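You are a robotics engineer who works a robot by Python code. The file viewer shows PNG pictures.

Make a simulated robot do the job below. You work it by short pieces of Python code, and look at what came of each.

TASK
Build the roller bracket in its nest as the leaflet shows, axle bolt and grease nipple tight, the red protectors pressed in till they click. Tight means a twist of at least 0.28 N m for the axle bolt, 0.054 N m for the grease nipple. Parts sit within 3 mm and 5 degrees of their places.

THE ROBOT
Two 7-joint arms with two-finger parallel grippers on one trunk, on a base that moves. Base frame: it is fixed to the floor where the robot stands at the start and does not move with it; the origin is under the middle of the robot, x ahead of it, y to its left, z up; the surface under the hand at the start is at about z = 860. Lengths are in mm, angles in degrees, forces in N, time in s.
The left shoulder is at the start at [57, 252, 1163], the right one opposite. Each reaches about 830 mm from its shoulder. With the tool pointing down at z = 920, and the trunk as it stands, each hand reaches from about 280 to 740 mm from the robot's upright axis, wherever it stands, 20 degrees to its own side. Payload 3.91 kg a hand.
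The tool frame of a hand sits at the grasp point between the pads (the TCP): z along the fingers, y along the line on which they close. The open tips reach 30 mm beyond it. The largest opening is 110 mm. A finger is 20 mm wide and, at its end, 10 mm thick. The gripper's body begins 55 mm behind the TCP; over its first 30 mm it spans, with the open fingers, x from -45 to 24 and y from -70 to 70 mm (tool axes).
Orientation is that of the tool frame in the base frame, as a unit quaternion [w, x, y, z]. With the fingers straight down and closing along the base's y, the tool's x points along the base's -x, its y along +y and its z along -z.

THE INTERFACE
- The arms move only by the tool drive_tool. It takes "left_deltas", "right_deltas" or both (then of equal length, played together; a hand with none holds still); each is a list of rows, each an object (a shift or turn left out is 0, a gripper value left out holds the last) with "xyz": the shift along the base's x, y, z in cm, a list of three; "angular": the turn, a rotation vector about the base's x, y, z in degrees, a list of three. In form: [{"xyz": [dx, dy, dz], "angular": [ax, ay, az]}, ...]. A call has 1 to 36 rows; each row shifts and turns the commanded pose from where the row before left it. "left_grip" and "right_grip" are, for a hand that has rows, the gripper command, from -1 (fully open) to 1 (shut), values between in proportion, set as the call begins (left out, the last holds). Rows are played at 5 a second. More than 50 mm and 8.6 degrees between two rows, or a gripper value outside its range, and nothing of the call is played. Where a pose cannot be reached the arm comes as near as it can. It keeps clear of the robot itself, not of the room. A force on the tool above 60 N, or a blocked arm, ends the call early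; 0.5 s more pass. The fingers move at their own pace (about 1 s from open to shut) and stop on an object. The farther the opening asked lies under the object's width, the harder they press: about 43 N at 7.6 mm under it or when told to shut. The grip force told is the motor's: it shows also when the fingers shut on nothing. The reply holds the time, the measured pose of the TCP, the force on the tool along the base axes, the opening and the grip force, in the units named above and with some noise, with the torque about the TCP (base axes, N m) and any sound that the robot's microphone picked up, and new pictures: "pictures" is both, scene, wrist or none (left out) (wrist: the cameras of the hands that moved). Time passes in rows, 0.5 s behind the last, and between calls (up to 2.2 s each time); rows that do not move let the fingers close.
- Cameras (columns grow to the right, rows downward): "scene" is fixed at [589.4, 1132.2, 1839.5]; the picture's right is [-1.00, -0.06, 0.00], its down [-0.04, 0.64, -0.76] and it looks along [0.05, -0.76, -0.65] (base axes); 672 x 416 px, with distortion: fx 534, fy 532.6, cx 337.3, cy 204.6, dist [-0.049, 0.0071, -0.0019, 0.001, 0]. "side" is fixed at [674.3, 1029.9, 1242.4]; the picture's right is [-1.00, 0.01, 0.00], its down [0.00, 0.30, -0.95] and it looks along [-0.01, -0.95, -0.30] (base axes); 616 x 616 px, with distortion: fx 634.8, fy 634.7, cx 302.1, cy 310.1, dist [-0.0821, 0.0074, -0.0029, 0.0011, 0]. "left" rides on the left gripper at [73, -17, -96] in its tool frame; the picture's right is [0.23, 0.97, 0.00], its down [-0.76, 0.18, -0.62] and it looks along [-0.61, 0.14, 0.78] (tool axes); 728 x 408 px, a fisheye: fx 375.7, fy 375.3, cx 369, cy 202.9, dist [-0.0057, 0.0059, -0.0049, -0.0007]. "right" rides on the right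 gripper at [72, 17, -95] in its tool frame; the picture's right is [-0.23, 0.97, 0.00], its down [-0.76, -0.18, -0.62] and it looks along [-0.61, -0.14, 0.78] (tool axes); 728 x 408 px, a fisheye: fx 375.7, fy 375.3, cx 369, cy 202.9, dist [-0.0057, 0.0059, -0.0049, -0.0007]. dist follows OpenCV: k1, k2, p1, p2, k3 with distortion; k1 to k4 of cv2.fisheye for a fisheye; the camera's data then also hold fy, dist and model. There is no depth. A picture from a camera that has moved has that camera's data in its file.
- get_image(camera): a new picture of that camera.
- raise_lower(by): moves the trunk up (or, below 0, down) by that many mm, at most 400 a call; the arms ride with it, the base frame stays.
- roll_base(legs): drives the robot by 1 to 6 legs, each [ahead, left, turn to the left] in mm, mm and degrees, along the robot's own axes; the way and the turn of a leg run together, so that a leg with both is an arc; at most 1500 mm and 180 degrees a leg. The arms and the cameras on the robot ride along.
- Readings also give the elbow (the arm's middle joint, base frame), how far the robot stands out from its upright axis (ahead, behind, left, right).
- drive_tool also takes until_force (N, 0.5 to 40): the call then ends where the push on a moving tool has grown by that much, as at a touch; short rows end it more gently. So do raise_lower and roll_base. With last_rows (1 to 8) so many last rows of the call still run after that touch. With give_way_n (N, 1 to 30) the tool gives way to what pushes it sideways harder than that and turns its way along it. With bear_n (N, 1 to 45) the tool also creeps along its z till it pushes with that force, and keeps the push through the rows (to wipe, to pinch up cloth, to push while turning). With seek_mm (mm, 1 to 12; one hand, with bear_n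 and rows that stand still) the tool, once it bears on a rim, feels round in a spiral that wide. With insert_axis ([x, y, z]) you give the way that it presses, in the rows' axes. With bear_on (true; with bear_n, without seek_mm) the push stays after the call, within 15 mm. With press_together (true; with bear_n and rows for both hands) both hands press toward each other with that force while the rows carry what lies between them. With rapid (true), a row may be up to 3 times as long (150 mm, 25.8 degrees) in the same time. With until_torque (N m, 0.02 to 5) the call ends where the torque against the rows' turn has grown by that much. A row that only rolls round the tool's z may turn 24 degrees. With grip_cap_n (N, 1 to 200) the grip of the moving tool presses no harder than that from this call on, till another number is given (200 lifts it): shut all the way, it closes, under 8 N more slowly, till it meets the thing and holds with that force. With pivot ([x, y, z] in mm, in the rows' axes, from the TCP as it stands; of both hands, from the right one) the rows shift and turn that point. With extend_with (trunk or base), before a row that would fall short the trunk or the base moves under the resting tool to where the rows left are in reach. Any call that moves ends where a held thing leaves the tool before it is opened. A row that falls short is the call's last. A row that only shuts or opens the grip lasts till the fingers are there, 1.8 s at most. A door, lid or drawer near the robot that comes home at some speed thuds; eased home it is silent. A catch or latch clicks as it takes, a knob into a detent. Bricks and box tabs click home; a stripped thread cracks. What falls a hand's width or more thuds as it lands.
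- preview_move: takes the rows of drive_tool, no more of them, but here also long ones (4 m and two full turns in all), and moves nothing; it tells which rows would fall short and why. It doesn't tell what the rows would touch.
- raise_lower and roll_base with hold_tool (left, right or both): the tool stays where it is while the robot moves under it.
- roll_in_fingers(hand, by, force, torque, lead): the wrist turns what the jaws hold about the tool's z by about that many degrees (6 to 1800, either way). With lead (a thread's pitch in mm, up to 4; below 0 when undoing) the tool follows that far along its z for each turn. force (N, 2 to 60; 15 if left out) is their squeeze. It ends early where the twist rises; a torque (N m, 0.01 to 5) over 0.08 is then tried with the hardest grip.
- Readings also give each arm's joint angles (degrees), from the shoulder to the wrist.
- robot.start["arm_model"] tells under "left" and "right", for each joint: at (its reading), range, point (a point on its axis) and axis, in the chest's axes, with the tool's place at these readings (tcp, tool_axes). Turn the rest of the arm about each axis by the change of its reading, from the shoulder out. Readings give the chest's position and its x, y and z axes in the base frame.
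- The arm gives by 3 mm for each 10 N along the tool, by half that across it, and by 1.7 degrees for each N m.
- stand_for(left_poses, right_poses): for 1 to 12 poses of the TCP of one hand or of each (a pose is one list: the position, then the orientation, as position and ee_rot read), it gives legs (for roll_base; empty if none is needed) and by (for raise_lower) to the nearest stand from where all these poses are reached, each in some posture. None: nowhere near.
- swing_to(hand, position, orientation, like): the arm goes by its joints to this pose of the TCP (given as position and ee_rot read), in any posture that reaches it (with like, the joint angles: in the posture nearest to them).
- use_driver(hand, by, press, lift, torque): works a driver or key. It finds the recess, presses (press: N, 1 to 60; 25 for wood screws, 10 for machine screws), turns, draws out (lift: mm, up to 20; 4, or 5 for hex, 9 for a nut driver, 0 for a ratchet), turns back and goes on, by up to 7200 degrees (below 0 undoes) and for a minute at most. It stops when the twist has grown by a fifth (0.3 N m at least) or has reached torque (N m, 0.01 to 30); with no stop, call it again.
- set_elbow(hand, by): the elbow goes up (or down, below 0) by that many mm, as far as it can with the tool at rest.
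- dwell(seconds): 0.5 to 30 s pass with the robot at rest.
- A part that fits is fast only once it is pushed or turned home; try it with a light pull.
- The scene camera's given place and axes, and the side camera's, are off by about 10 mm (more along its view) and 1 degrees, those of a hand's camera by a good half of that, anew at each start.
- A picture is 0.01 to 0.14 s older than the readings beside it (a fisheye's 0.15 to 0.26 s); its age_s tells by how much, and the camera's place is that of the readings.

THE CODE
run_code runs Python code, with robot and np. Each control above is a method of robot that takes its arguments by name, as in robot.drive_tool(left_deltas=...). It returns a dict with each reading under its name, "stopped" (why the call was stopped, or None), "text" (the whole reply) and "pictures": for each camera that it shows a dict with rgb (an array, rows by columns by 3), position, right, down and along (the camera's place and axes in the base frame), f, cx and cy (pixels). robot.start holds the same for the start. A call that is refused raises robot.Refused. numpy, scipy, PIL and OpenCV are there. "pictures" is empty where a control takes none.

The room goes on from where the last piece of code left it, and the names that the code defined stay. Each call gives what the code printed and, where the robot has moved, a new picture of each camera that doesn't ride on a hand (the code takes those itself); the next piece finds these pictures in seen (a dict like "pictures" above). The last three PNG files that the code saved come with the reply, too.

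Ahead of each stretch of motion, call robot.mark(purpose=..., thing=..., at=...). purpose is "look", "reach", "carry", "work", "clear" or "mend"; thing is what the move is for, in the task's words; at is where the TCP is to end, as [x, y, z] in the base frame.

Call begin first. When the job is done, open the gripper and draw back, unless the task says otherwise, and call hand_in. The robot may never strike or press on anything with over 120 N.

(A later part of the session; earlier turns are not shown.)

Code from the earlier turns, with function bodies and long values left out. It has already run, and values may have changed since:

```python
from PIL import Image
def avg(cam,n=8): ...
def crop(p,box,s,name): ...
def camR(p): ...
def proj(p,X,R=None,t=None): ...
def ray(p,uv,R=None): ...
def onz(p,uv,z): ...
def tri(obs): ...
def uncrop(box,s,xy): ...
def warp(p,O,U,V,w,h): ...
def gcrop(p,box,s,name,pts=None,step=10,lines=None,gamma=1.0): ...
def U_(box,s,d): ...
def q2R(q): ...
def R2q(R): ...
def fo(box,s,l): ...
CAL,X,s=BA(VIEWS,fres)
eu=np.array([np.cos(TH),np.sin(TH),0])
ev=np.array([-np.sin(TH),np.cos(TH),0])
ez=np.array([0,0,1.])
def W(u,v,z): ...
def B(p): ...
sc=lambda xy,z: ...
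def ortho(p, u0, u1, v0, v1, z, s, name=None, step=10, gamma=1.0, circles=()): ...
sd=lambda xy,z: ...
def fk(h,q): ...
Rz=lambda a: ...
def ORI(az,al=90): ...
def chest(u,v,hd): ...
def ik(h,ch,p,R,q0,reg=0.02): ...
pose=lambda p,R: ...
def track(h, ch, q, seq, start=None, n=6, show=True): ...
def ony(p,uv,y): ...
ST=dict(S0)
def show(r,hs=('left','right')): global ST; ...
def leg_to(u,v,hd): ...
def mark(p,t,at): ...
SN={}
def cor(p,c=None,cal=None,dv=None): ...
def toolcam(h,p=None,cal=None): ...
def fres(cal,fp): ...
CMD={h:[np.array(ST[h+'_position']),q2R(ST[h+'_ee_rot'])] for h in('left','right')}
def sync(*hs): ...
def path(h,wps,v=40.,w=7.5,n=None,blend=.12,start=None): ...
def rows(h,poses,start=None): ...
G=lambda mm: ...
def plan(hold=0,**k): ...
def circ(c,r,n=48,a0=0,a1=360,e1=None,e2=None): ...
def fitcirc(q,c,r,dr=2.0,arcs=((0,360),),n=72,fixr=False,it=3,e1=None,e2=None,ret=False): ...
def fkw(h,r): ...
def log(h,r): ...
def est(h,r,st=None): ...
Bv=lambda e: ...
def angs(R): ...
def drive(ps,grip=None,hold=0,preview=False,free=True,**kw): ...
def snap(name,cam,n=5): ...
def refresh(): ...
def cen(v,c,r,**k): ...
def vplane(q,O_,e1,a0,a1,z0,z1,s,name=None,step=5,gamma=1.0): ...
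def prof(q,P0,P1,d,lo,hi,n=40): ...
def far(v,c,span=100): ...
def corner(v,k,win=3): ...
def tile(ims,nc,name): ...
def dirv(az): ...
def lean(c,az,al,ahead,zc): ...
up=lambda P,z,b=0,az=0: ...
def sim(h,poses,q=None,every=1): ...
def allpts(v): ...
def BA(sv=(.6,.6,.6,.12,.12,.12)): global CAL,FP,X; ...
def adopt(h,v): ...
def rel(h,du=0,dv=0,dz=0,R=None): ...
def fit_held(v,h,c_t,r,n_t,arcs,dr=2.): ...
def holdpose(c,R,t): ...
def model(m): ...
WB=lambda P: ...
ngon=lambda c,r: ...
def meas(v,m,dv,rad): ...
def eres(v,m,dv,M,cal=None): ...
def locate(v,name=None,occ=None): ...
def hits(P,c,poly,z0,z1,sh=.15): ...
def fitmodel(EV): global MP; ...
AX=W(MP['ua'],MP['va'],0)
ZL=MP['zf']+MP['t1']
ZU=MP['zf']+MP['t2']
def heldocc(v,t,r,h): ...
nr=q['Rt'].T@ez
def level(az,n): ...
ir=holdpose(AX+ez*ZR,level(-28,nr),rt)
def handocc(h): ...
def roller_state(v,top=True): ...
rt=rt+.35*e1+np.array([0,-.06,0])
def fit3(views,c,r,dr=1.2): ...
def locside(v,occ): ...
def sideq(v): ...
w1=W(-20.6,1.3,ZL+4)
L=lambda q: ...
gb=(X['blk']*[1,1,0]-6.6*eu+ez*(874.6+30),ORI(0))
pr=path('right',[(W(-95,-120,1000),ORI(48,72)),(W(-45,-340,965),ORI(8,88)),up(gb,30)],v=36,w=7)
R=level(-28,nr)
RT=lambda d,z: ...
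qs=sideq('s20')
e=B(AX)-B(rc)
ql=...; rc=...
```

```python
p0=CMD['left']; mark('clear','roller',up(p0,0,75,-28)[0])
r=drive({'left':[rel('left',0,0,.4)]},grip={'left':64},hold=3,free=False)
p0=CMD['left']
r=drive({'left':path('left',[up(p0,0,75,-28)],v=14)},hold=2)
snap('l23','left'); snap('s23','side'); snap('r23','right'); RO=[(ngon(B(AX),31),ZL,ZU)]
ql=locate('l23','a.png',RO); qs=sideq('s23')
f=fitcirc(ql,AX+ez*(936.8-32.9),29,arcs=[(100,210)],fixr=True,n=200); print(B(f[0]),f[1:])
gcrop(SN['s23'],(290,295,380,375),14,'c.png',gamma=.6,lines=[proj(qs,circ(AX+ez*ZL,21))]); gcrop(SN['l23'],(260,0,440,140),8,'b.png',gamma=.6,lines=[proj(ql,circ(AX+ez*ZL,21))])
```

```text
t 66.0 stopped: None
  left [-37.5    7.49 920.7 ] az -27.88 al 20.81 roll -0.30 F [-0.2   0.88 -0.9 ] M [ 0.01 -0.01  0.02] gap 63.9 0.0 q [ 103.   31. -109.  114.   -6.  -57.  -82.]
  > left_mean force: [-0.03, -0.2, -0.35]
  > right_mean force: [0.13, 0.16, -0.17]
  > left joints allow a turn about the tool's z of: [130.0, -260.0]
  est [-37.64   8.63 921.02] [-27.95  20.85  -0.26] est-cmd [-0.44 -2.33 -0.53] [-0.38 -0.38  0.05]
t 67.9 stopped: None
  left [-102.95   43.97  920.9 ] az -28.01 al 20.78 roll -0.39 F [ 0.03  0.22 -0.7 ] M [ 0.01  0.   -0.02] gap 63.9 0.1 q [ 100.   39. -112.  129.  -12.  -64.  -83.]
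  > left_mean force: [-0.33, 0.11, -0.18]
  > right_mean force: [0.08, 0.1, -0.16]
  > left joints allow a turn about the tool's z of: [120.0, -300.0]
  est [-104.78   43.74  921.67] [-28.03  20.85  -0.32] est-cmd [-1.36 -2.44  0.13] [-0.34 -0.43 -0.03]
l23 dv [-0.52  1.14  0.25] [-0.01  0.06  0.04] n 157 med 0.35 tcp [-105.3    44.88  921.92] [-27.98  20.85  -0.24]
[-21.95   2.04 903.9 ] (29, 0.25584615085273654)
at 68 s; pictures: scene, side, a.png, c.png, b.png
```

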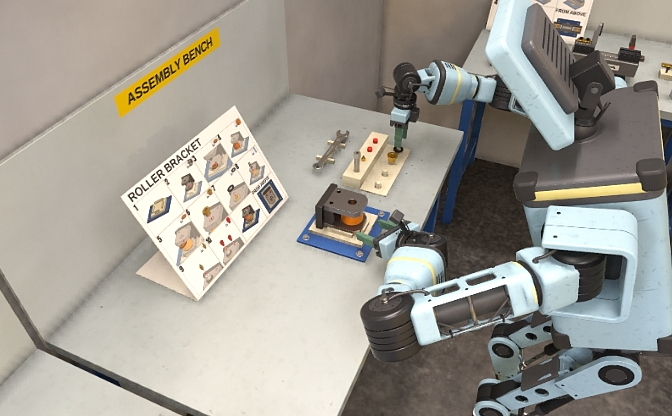

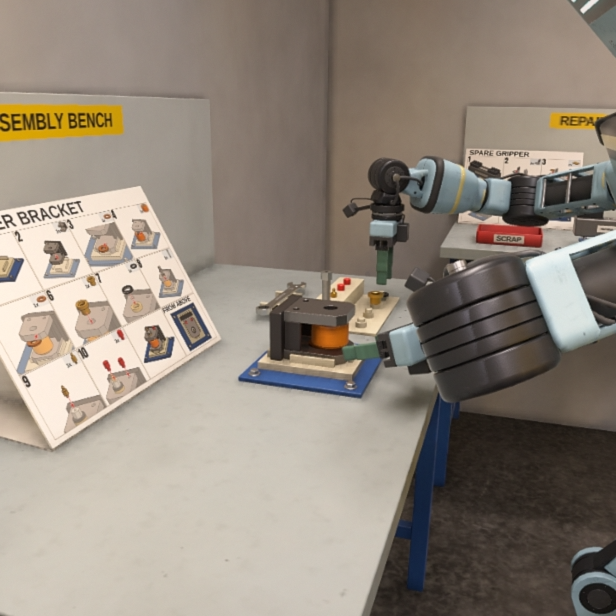

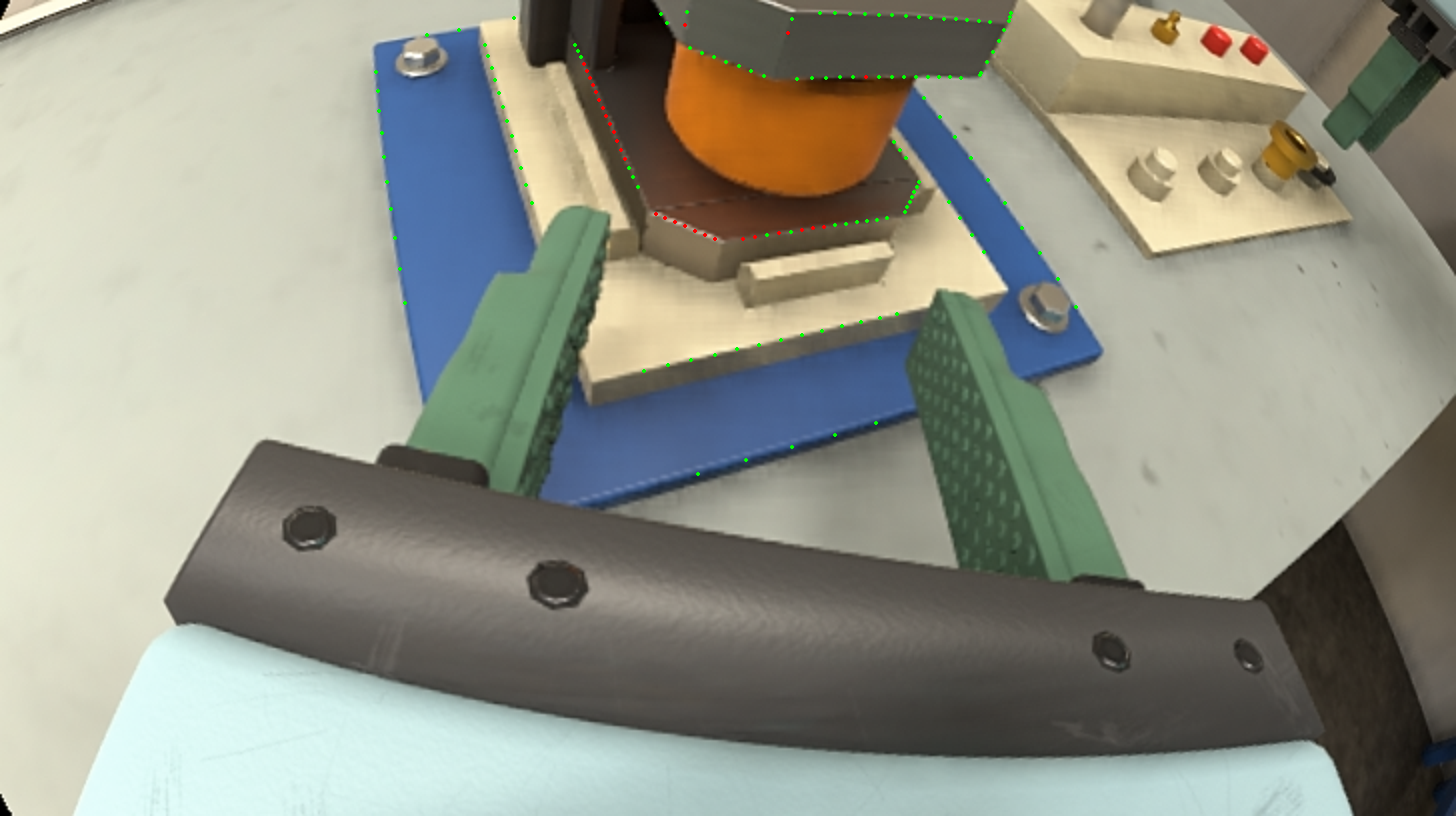

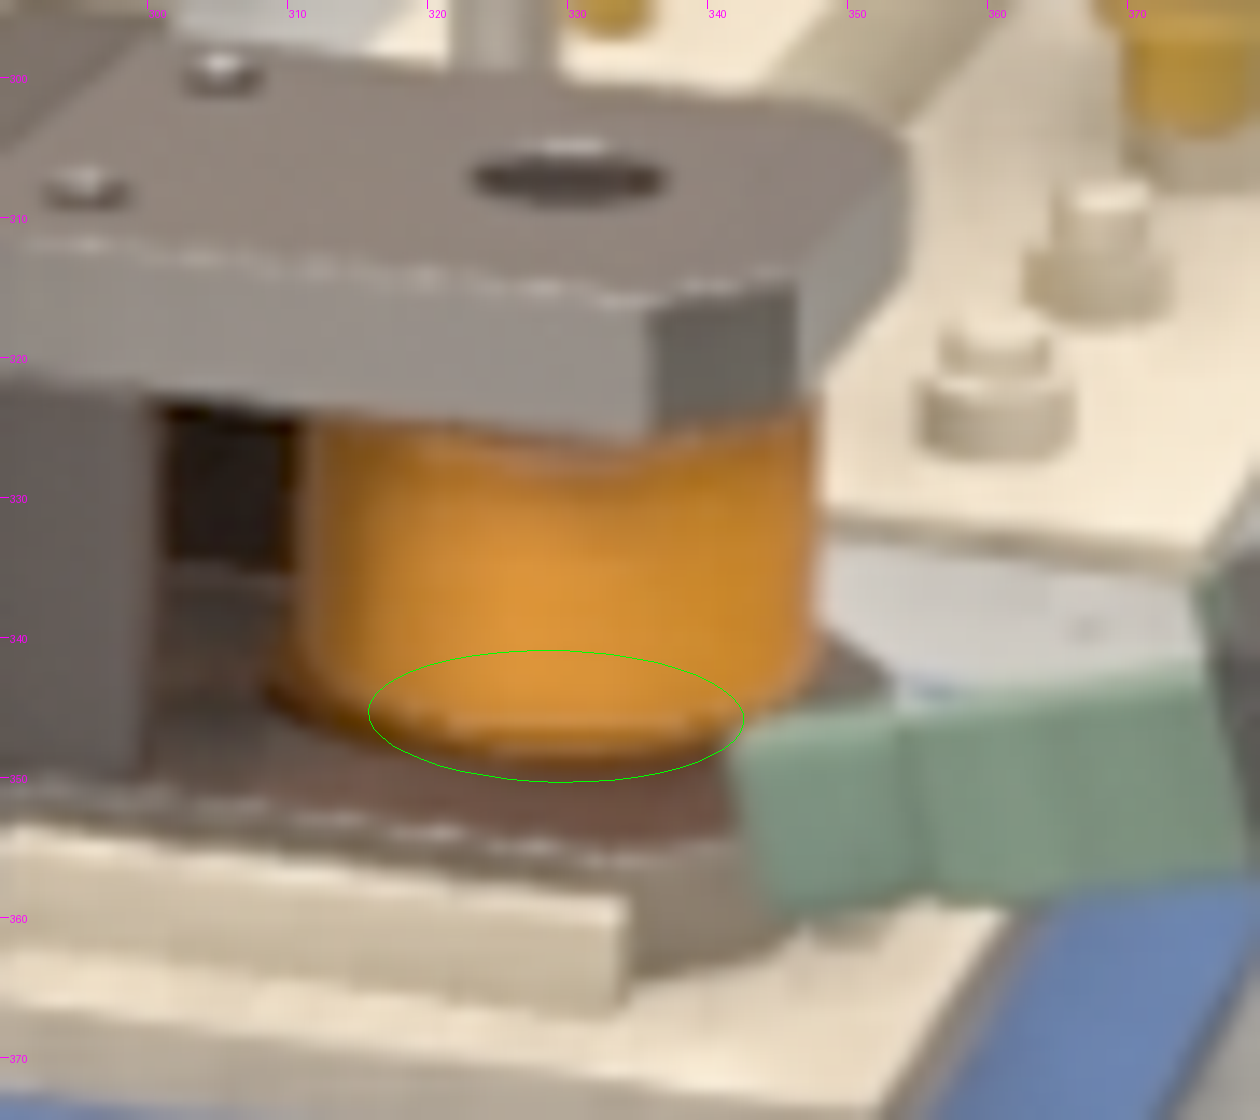

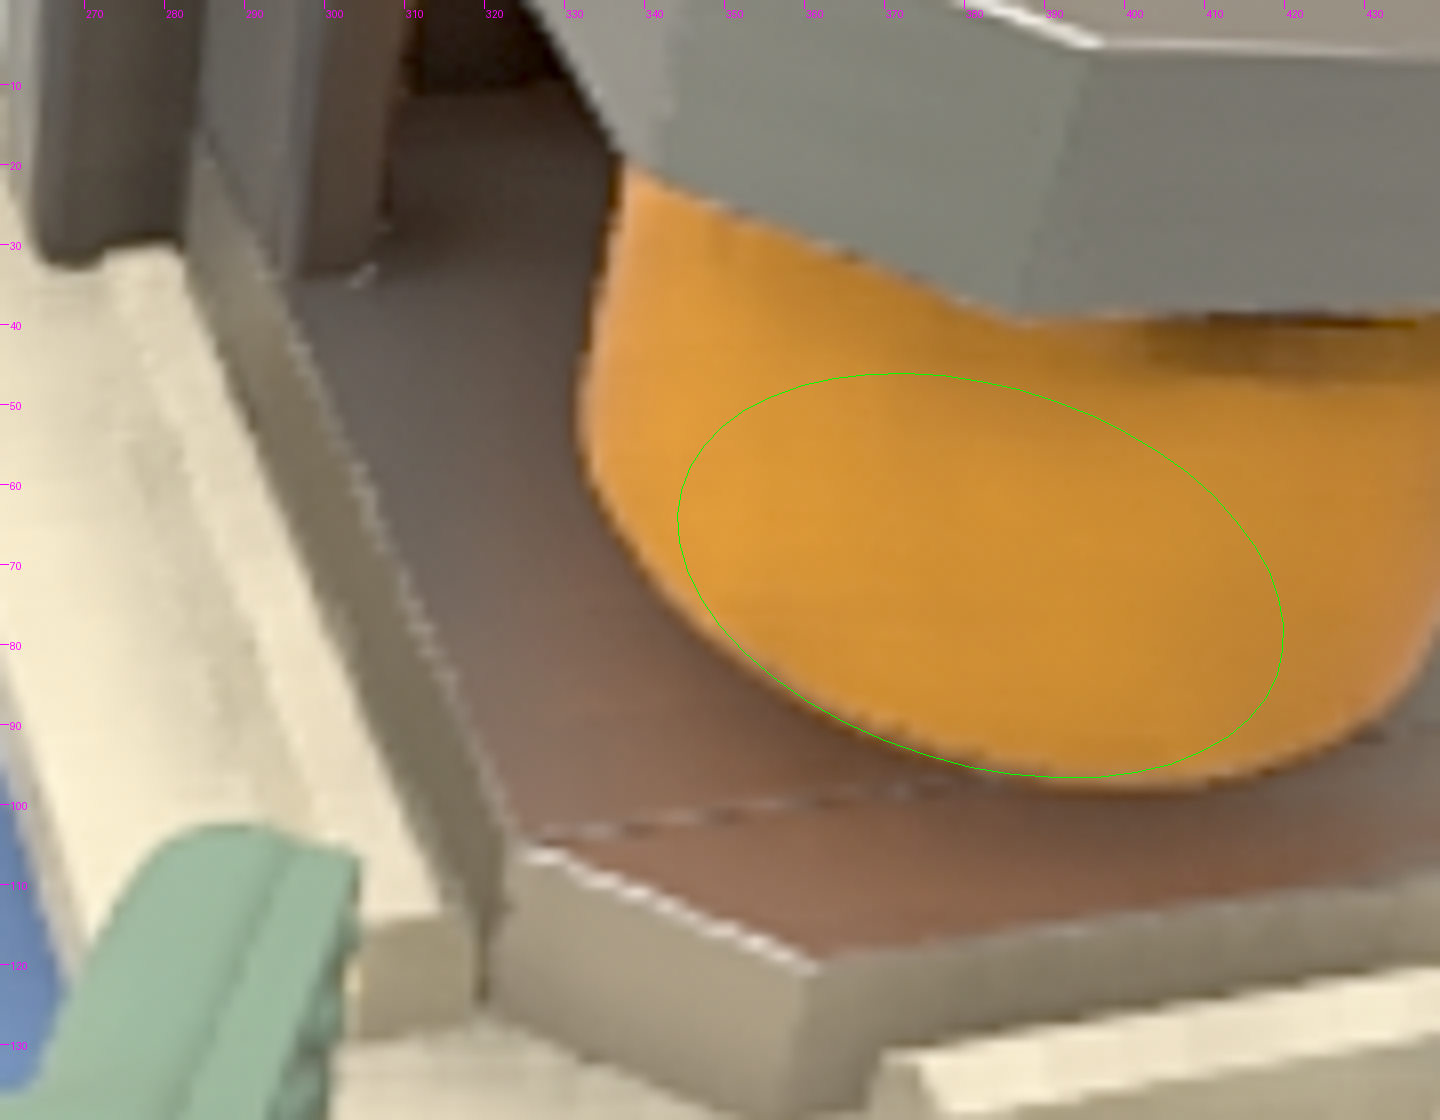

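```python
SN['s23']['f32']=avg('side',20)['f32']; SN['s23']['rgb']=SN['s23']['f32'].astype(np.uint8); snap('c23','scene',20)
qs=sideq('s23'); d=(qs['position']-AX)*[1,1,0]; d/=np.linalg.norm(d); e=-np.cross(ez,d); print(Bv(d),Bv(e))
for v in('s13','s18','s19','s20','s23'):
    q=sideq(v); print(v,prof(q,AX+ez*(ZL+1.5),AX+ez*(ZL+4),e,15,40,n=8), prof(q,AX+ez*915,AX+ez*925,e,-35,35))
ims=[]
for v in('s18','s23'):
    q=sideq(v); im=vplane(q,AX,-e,-45,35,880,920,16,gamma=.55); ims.append(im)
tile(ims,1,'a.png')
gcrop(SN['c23'],(325,195,375,240),20,'b.png',gamma=.6)
ims=[]
for v,box in(('r23',(335,90,425,180)),('l20',(640,95,710,165))):
    gcrop(SN[v],box,8,'t.png',gamma=.6); ims.append(Image.open('t.png').copy())
tile(ims,2,'t.png')
```

```text
[-0.26  0.96  0.  ] [ 0.96  0.26 -0.  ]
s13 [(19.7, 14.1), (23.45, 6.2)] [(-33.35, 41.0), (23.55, 83.9)]
s18 [(19.65, 14.3), (23.55, 6.6)] [(-32.75, 37.6), (23.6, 79.3)]
s19 [(19.65, 13.9), (23.55, 6.5)] [(-11.4, 54.2), (23.6, 80.2)]
s20 [(30.35, 30.7)] [(-30.85, 47.4), (-23.65, 23.6), (-21.3, 8.4), (-13.95, 28.5), (10.85, 7.7), (27.85, 14.1)]
s23 [(24.8, 14.1), (30.65, 7.1), (33.35, 7.8), (36.15, 2.7)] [(-29.1, 58.2), (28.9, 23.1)]
at 68 s; pictures: a.png, b.png, t.png
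```

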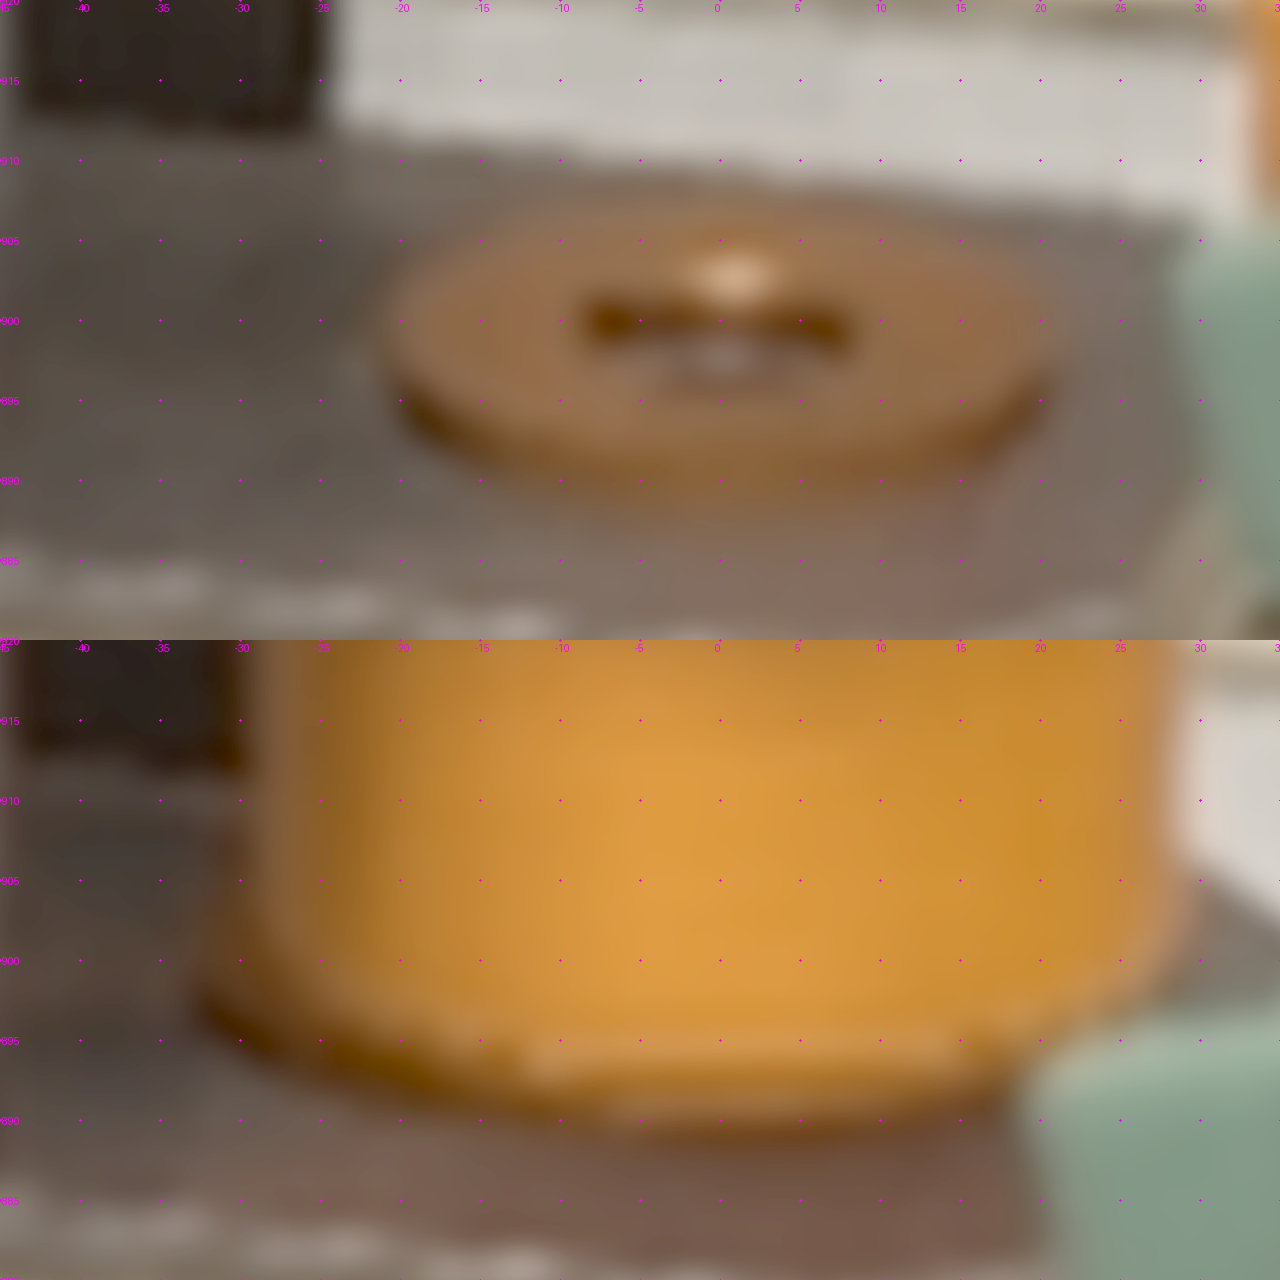

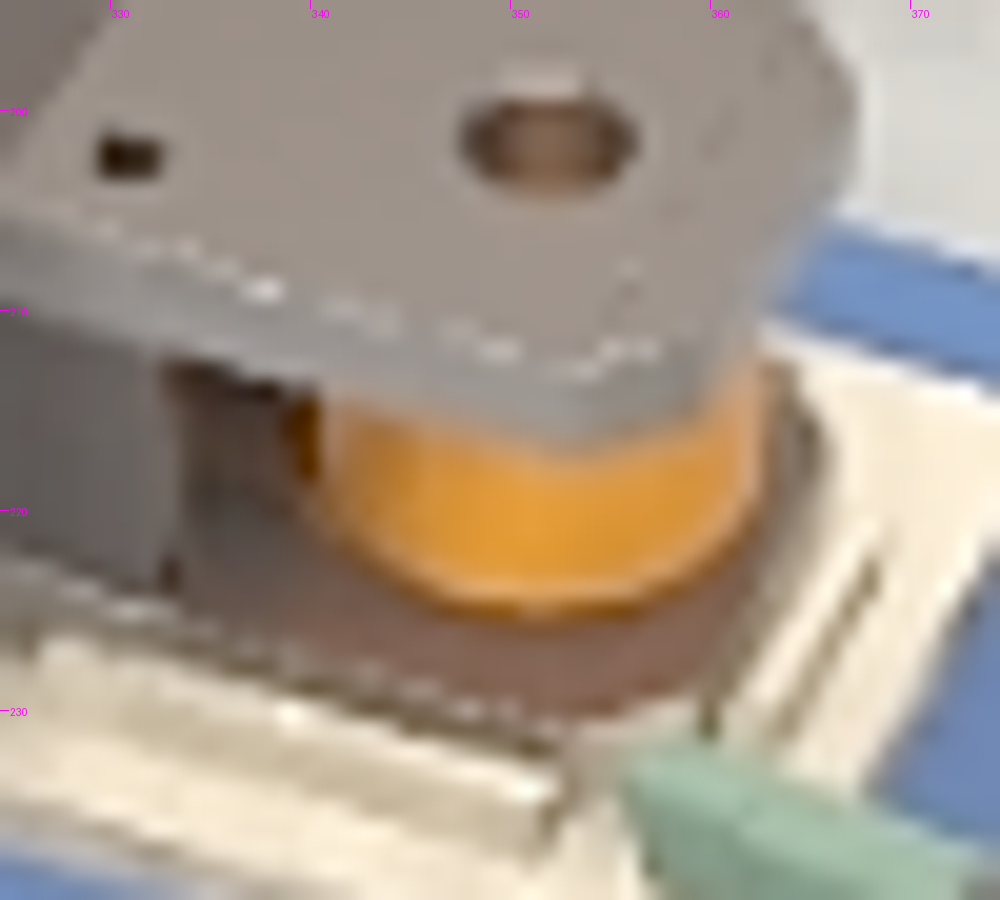

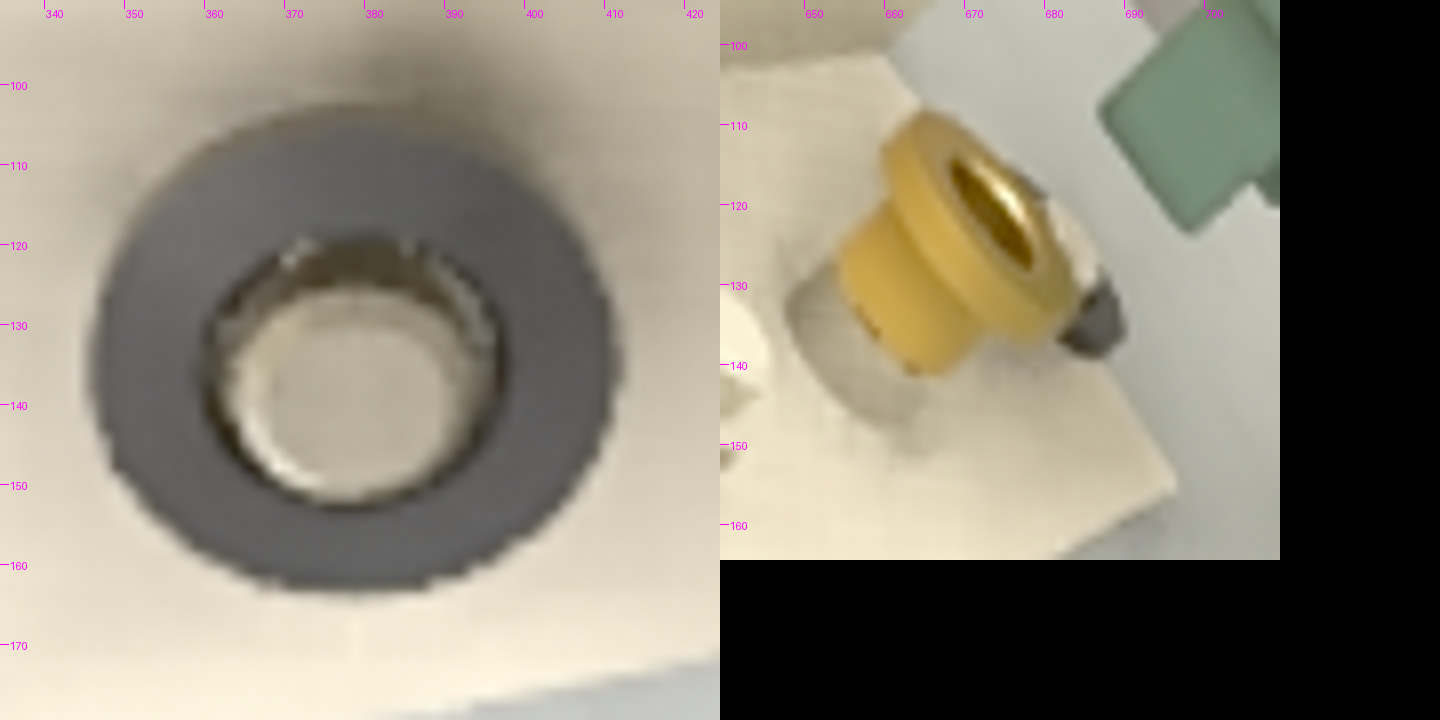

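```python
refresh()
q=cor(SN['r23']); print(B(q['t']),B(SN['r19']['tcp']))
for z in(877.4,878.4):
    c=X['blk']*[1,1,0]+ez*z; f=fitcirc(q,c,16,arcs=far('r23',c,110)); print(B(f[0]),f[1:],prof(q,f[0]+dirv(-12)*f[1],f[0]+dirv(-4)*f[1],ez,-7,3))
fb=f[0]
f=fitcirc(q,X['bush'],16,arcs=far('r23',X['bush'],110)); print('bush',B(f[0]),f[1:])
for v in('r9a','r9c','r8'):
    f=fitcirc(cor(SN[v]),X['bush'],16,arcs=[(-160,30)]); print(v,'bush',B(f[0]),f[1:])
print(fit3([(q,far('r23',X['bush'],110)),(cor(SN['r9a']),[(-160,10)])],X['bush'],16))
q=cor(SN['l20']); c=X['bush']; d=(q['position']-c)*[1,1,0]; d/=np.linalg.norm(d); e_=np.cross(ez,d)
vplane(q,c,e_,-30,30,855,905,14,'a.png')
for k in('red1','red2'):
    print(k,fit3([(cor(SN[v]),far(v,X[k],85)) for v in('r23','r15','r16')],X[k],6.6,dr=1.5))
c=B(X['nip']); tile([ortho(cor(SN[v]),c[0]-12,c[0]+12,c[1]-12,c[1]+12,906.5,20,step=2) for v in('r16','r23','r9b')],3,'b.png')
```

```text
[ -32.09 -382.67  936.21] [ -31.98 -382.53  936.13]
[ -28.26 -382.93  877.4 ] (np.float64(16.073363070494604), 0.1515529833816318) [(-6.1, 6.9), (-3.6, 40.1)]
[ -27.75 -383.03  878.4 ] (np.float64(15.971436209175774), 0.15060399374505273) [(-6.05, 7.0), (-3.6, 40.4)]
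bush [ -28.23 -319.67  894.83] (np.float64(15.876418331986622), 0.12253545377723807)
r9a bush [ -26.11 -320.11  894.83] (np.float64(16.119280175978464), 0.036851051403461454)
r9c bush [ -26.09 -319.93  894.83] (np.float64(16.11775330114368), 0.03604141993306342)
r8 bush [ -26.37 -319.77  894.83] (np.float64(16.13185365909357), 0.0616701444492449)
(array([ -27.22, -320.03,  896.66]), np.float64(15.15047812285848), np.float64(0.22280326552953156))
red1 (array([  42.18, -358.87,  909.4 ]), np.float64(7.600548622933878), np.float64(0.0890234418565452))
red2 (array([  42.35, -308.86,  908.86]), np.float64(7.917086155691528), np.float64(0.06670938932975634))
at 68 s; pictures: a.png, b.png
```

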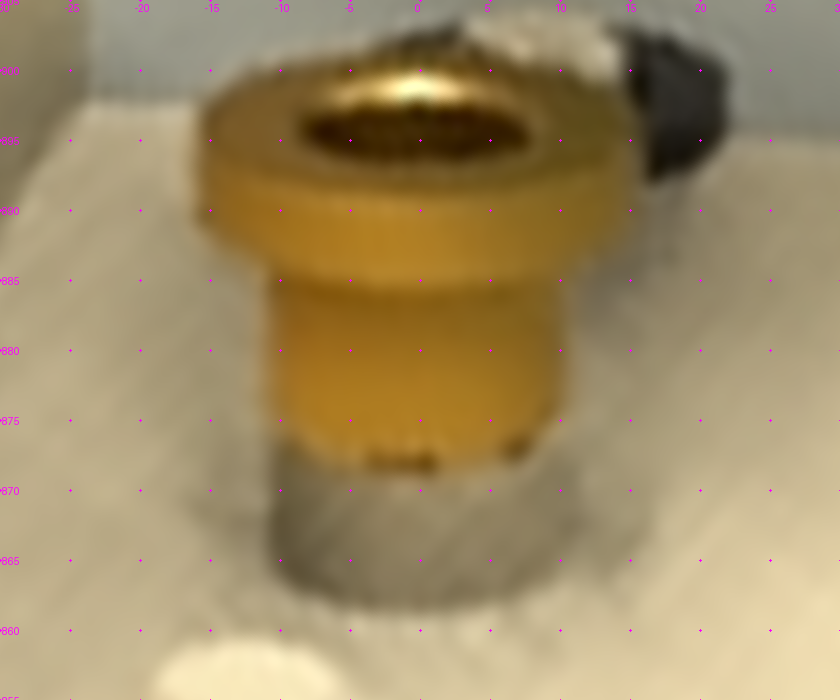

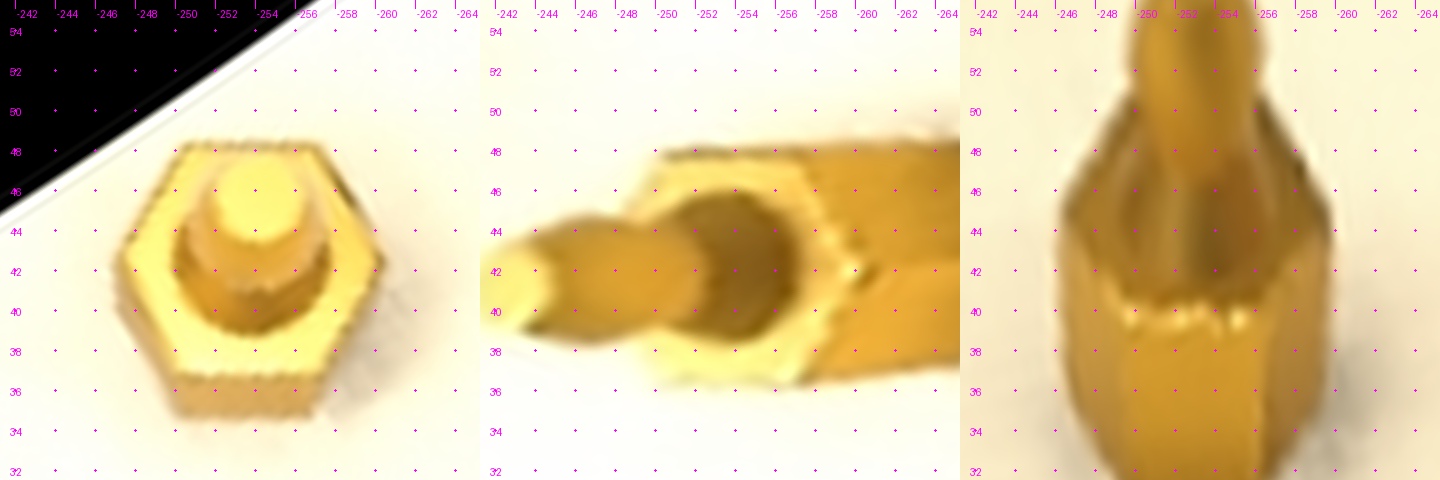

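```python
adopt('left','l23'); CMD['right']=list(est('right',ST))
gl=lean(AX,-28,21,1.8,903.3); gb=(W(-27.85-6.6,-383,878.2-3.4+30),ORI(0))
mark('mend','lower copper washer, by way of the roller',gl[0])
pl=path('left',[gl],v=13); pr=path('right',[gb],n=len(pl))
r=drive({'left':pl,'right':pr},hold=2,free=False)
snap('l24','left'); snap('r24','right'); ql=locate('l24',None,RO); print('roller in tool',ql['Rt'].T@(AX+ez*920-ql['t']),gl[1].T@(AX+ez*920-gl[0]))
f=fitcirc(ql,AX+ez*(903.9),29,arcs=[(105,200)],fixr=True,n=200); print(B(f[0]),f[1:])
q=cor(SN['r24']); c=W(-27.8,-383,878.2); f=fitcirc(q,c,16,arcs=far('r24',c,110)); print(B(f[0]),f[1:],q['Rt'].T@(f[0]-q['t']))
gcrop(SN['r24'],(0,0,728,408),2,'b.png',step=50)
```

```text
t 70.0 stopped: None
  left [-40.32  10.43 923.  ] az -27.87 al 21.36 roll 0.11 F [ 0.22  0.29 -0.2 ] M [ 0.   -0.03 -0.01] gap 63.9 0.0 q [ 103.   31. -109.  115.   -6.  -57.  -82.]
  right [ -34.85 -380.8   903.6 ] az -0.11 al 89.85 roll 0.21 F [ 0.07 -0.82  0.5 ] M [-0.01 -0.03 -0.01] gap 43.8 0.0 q [  84.   51.  -56.   88. -109.   98.   31.]
  > left_mean force: [0.14, 0.25, -0.23]
  > right_mean force: [0.23, -0.25, 0.42]
  > left joints allow a turn about the tool's z of: [130.0, -270.0]
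  > right joints allow a turn about the tool's z of: [150.0, -200.0]
  est [-40.63  10.55 922.95] [-27.97  21.13   0.1 ] est-cmd [ 0.38 -1.22 -0.43] [0.03 0.16 0.03]
  est [ -34.84 -382.08  904.79] [-0.24 89.83  0.14] est-cmd [-0.39  0.92 -0.01] [-0.19 -0.12 -0.24]
l24 dv [-0.05  1.81 -0.59] [0.02 0.04 0.04] n 165 med 0.2 tcp [-40.68  12.36 922.36] [-27.92  21.19   0.07]
roller in tool [ 5.97  0.7  21.94] [ 4.95 -0.   22.33]
[-20.99   0.95 903.9 ] (29, 0.06772166324124207)
[ -28.39 -382.88  878.2 ] (np.float64(16.089100741208586), 0.0974977036232767) [ 6.39  0.72 26.61]
at 70 s; pictures: scene, side, b.png
```

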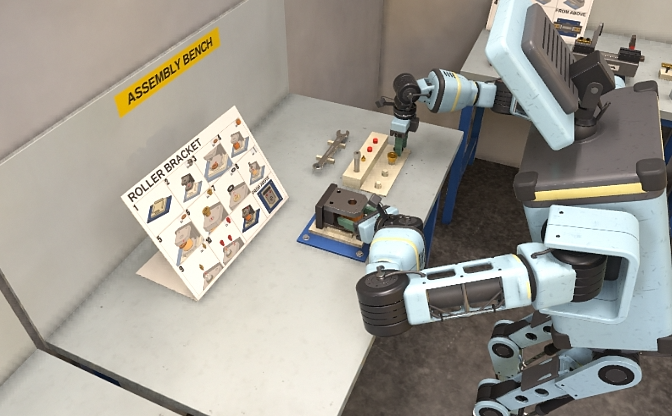

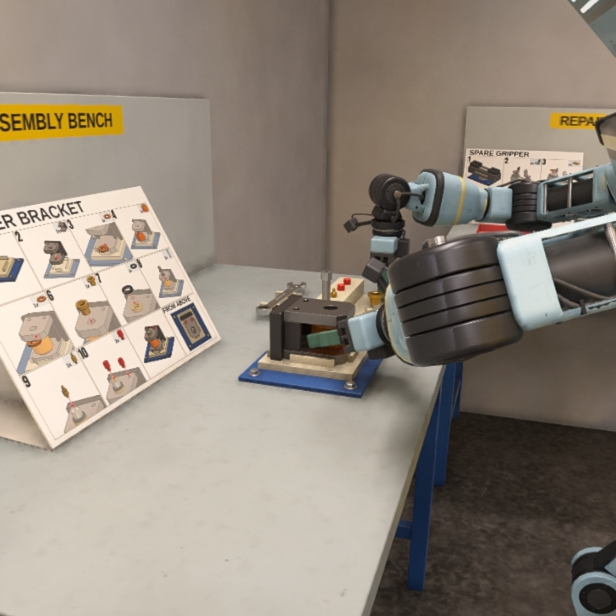

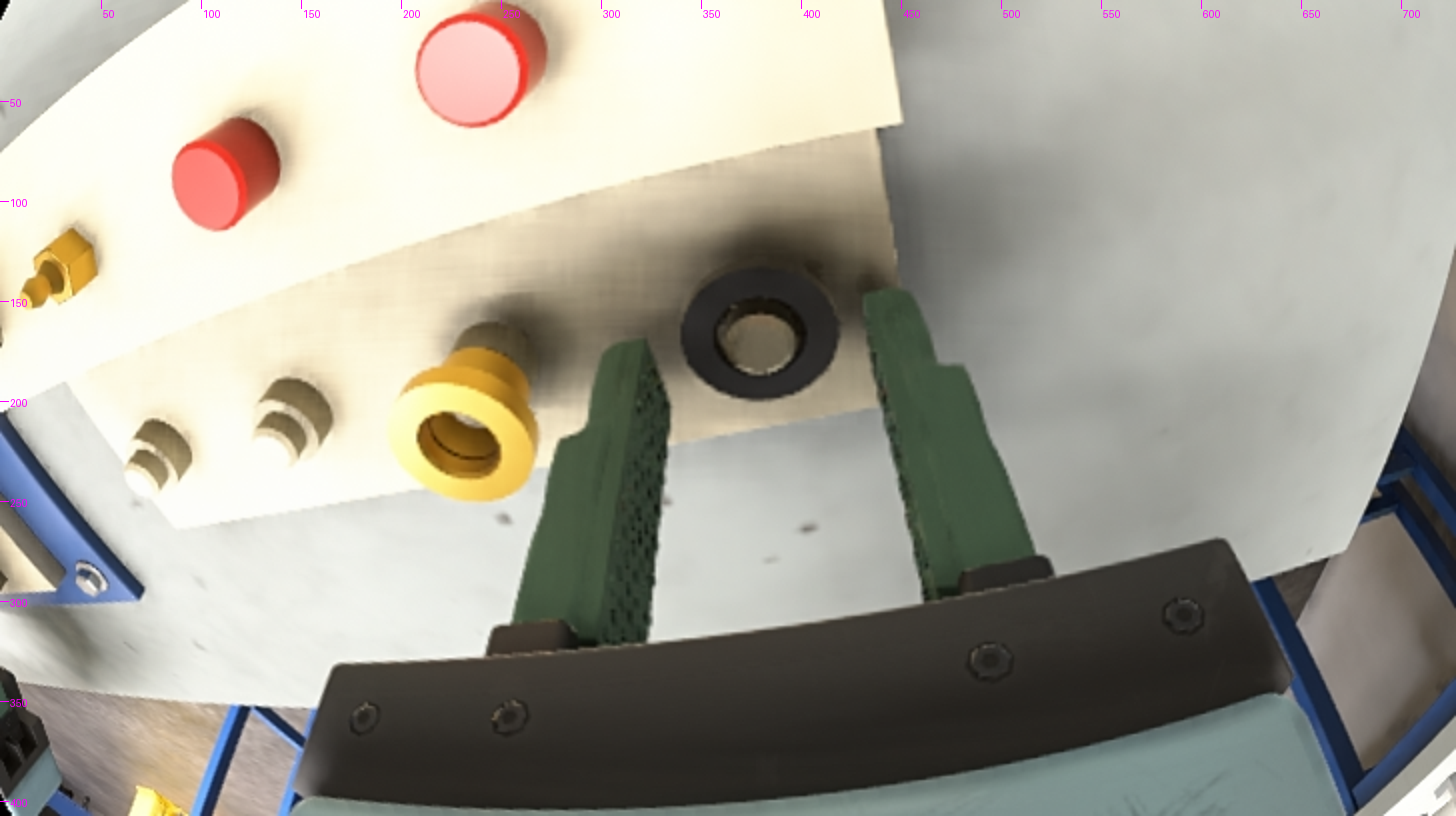

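```python
trel=lambda h,d:(CMD[h][0]+CMD[h][1]@np.array(d,float),CMD[h][1])
r=drive({'left':[trel('left',[0,.6,0])],'right':[trel('right',[-.3,.85,0])]},grip={'left':0,'right':0},hold=4,free=False,grip_cap_n=18)
snap('l25','left'); snap('r25','right'); ql=locate('l25',None,RO)
f=fitcirc(ql,AX+ez*903.9,29,arcs=[(105,200)],fixr=True,n=200); rb=ql['Rt'].T@(f[0]-ql['t']); nr=ql['Rt'].T@ez; R25=f[0]; print(B(f[0]),f[1:],rb)
q=cor(SN['r25']); c=W(-28.3,-383,878.2); f=fitcirc(q,c,16,arcs=[(120,240)],fixr=True); bt=q['Rt'].T@(f[0]-q['t']); nb=q['Rt'].T@ez; print(B(f[0]),f[1:],bt)
if 28<r['right_finger_gap']<34 and r['left_finger_gap']>52:
    e=B(AX)-B(R25)
    r=drive({'left':path('left',[rel('left',0,0,-.3),rel('left',-13.7+e[0],1.9+e[1],-.6)],v=3),'right':path('right',[rel('right',dz=40)],n=7)},hold=2,free=False)
    snap('l26','left'); snap('r26','right'); snap('s26','side',20); ql=locate('l26','a.png',[(ngon(B(AX)+[-13,2,0],31),ZL,ZU)]); print('roller',B(ql['t']+ql['Rt']@rb),np.degrees(np.cross(ql['Rt']@nr,ez)))
    qs=sideq('s26'); d=(qs['position']-AX)*[1,1,0]; d/=np.linalg.norm(d); es=-np.cross(ez,d)
    tile([vplane(sideq(v),AX,-es,-45,35,880,920,16,gamma=.55) for v in('s18','s26')],1,'c.png'); gcrop(SN['r26'],(0,0,728,408),2,'b.png',step=50)
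```

```text
t 72.0 stopped: None
  left [-40.28  10.34 923.  ] az -27.87 al 21.36 roll 0.11 F [-0.22  0.35 -0.8 ] M [-0.01  0.03  0.03] gap 55.9 16.7 q [ 103.   31. -109.  115.   -6.  -57.  -82.]
  right [ -35.18 -382.61  903.2 ] az -0.11 al 89.85 roll 0.21 F [ 0.15  0.48 -0.1 ] M [ 0.02 -0.    0.02] gap 31.1 16.7 q [  84.   51.  -56.   88. -109.   98.   31.]
  > left_mean force: [-0.03, 0.1, -0.01]
  > right_mean force: [0.23, -0.19, -0.25]
  > left joints allow a turn about the tool's z of: [130.0, -270.0]
  > right joints allow a turn about the tool's z of: [150.0, -200.0]
  est [-40.34  10.73 922.98] [-27.88  21.13   0.06] est-cmd [ 0.94 -0.51 -0.4 ] [0.05 0.13 0.12]
  est [ -35.76 -383.41  903.46] [-0.12 89.91  0.18] est-cmd [-1.01  0.44 -1.34] [-0.2  -0.03 -0.12]
l25 dv [-0.47  0.92 -0.71] [0.01 0.04 0.04] n 162 med 0.2 tcp [-40.81  11.65 922.27] [-27.87  21.18   0.05]
[-20.91   1.03 903.9 ] (29, 0.06732143117237577) [-8.98  0.07 27.68]
[ -28.65 -383.34  878.2 ] (16, 0.06995869365195961) [ 7.07 -0.16 25.27]
t 73.9 stopped: None
  left [-53.44  13.53 922.2 ] az -27.89 al 21.21 roll 0.05 F [ 0.28  0.41 -0.2 ] M [ 0.04 -0.06  0.03] gap 55.9 16.9 q [ 102.   32. -109.  118.   -7.  -59.  -82.]
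  right [ -34.76 -382.89  944.  ] az -0.11 al 89.96 roll 0.23 F [-0.13  0.69  0.1 ] M [-0.01  0.03 -0.01] gap 31.1 16.0 q [  87.   51.  -55.   89. -107.  103.   31.]
  > left_mean force: [1.09, -0.22, 0.31]
  > right_mean force: [0.13, -0.14, 0.24]
  > left joints allow a turn about the tool's z of: [130.0, -270.0]
  > right joints allow a turn about the tool's z of: [140.0, -200.0]
  est [-53.61  12.81 922.92] [-27.93  21.01   0.01] est-cmd [ 1.5  -0.45  0.14] [-0.    0.02  0.07]
  est [ -35.31 -383.05  943.81] [-0.09 89.94  0.15] est-cmd [-0.56  0.8  -0.99] [-0.16 -0.   -0.09]
l26 dv [-0.22  1.19 -0.7 ] [0.03 0.01 0.05] n 164 med 0.2 tcp [-53.84  14.   922.22] [-27.87  21.07   0.03]
roller [-33.89   3.36 903.9 ] [ 0.06  0.09 -0.  ]
at 74 s; pictures: scene, side, a.png, c.png, b.png
```

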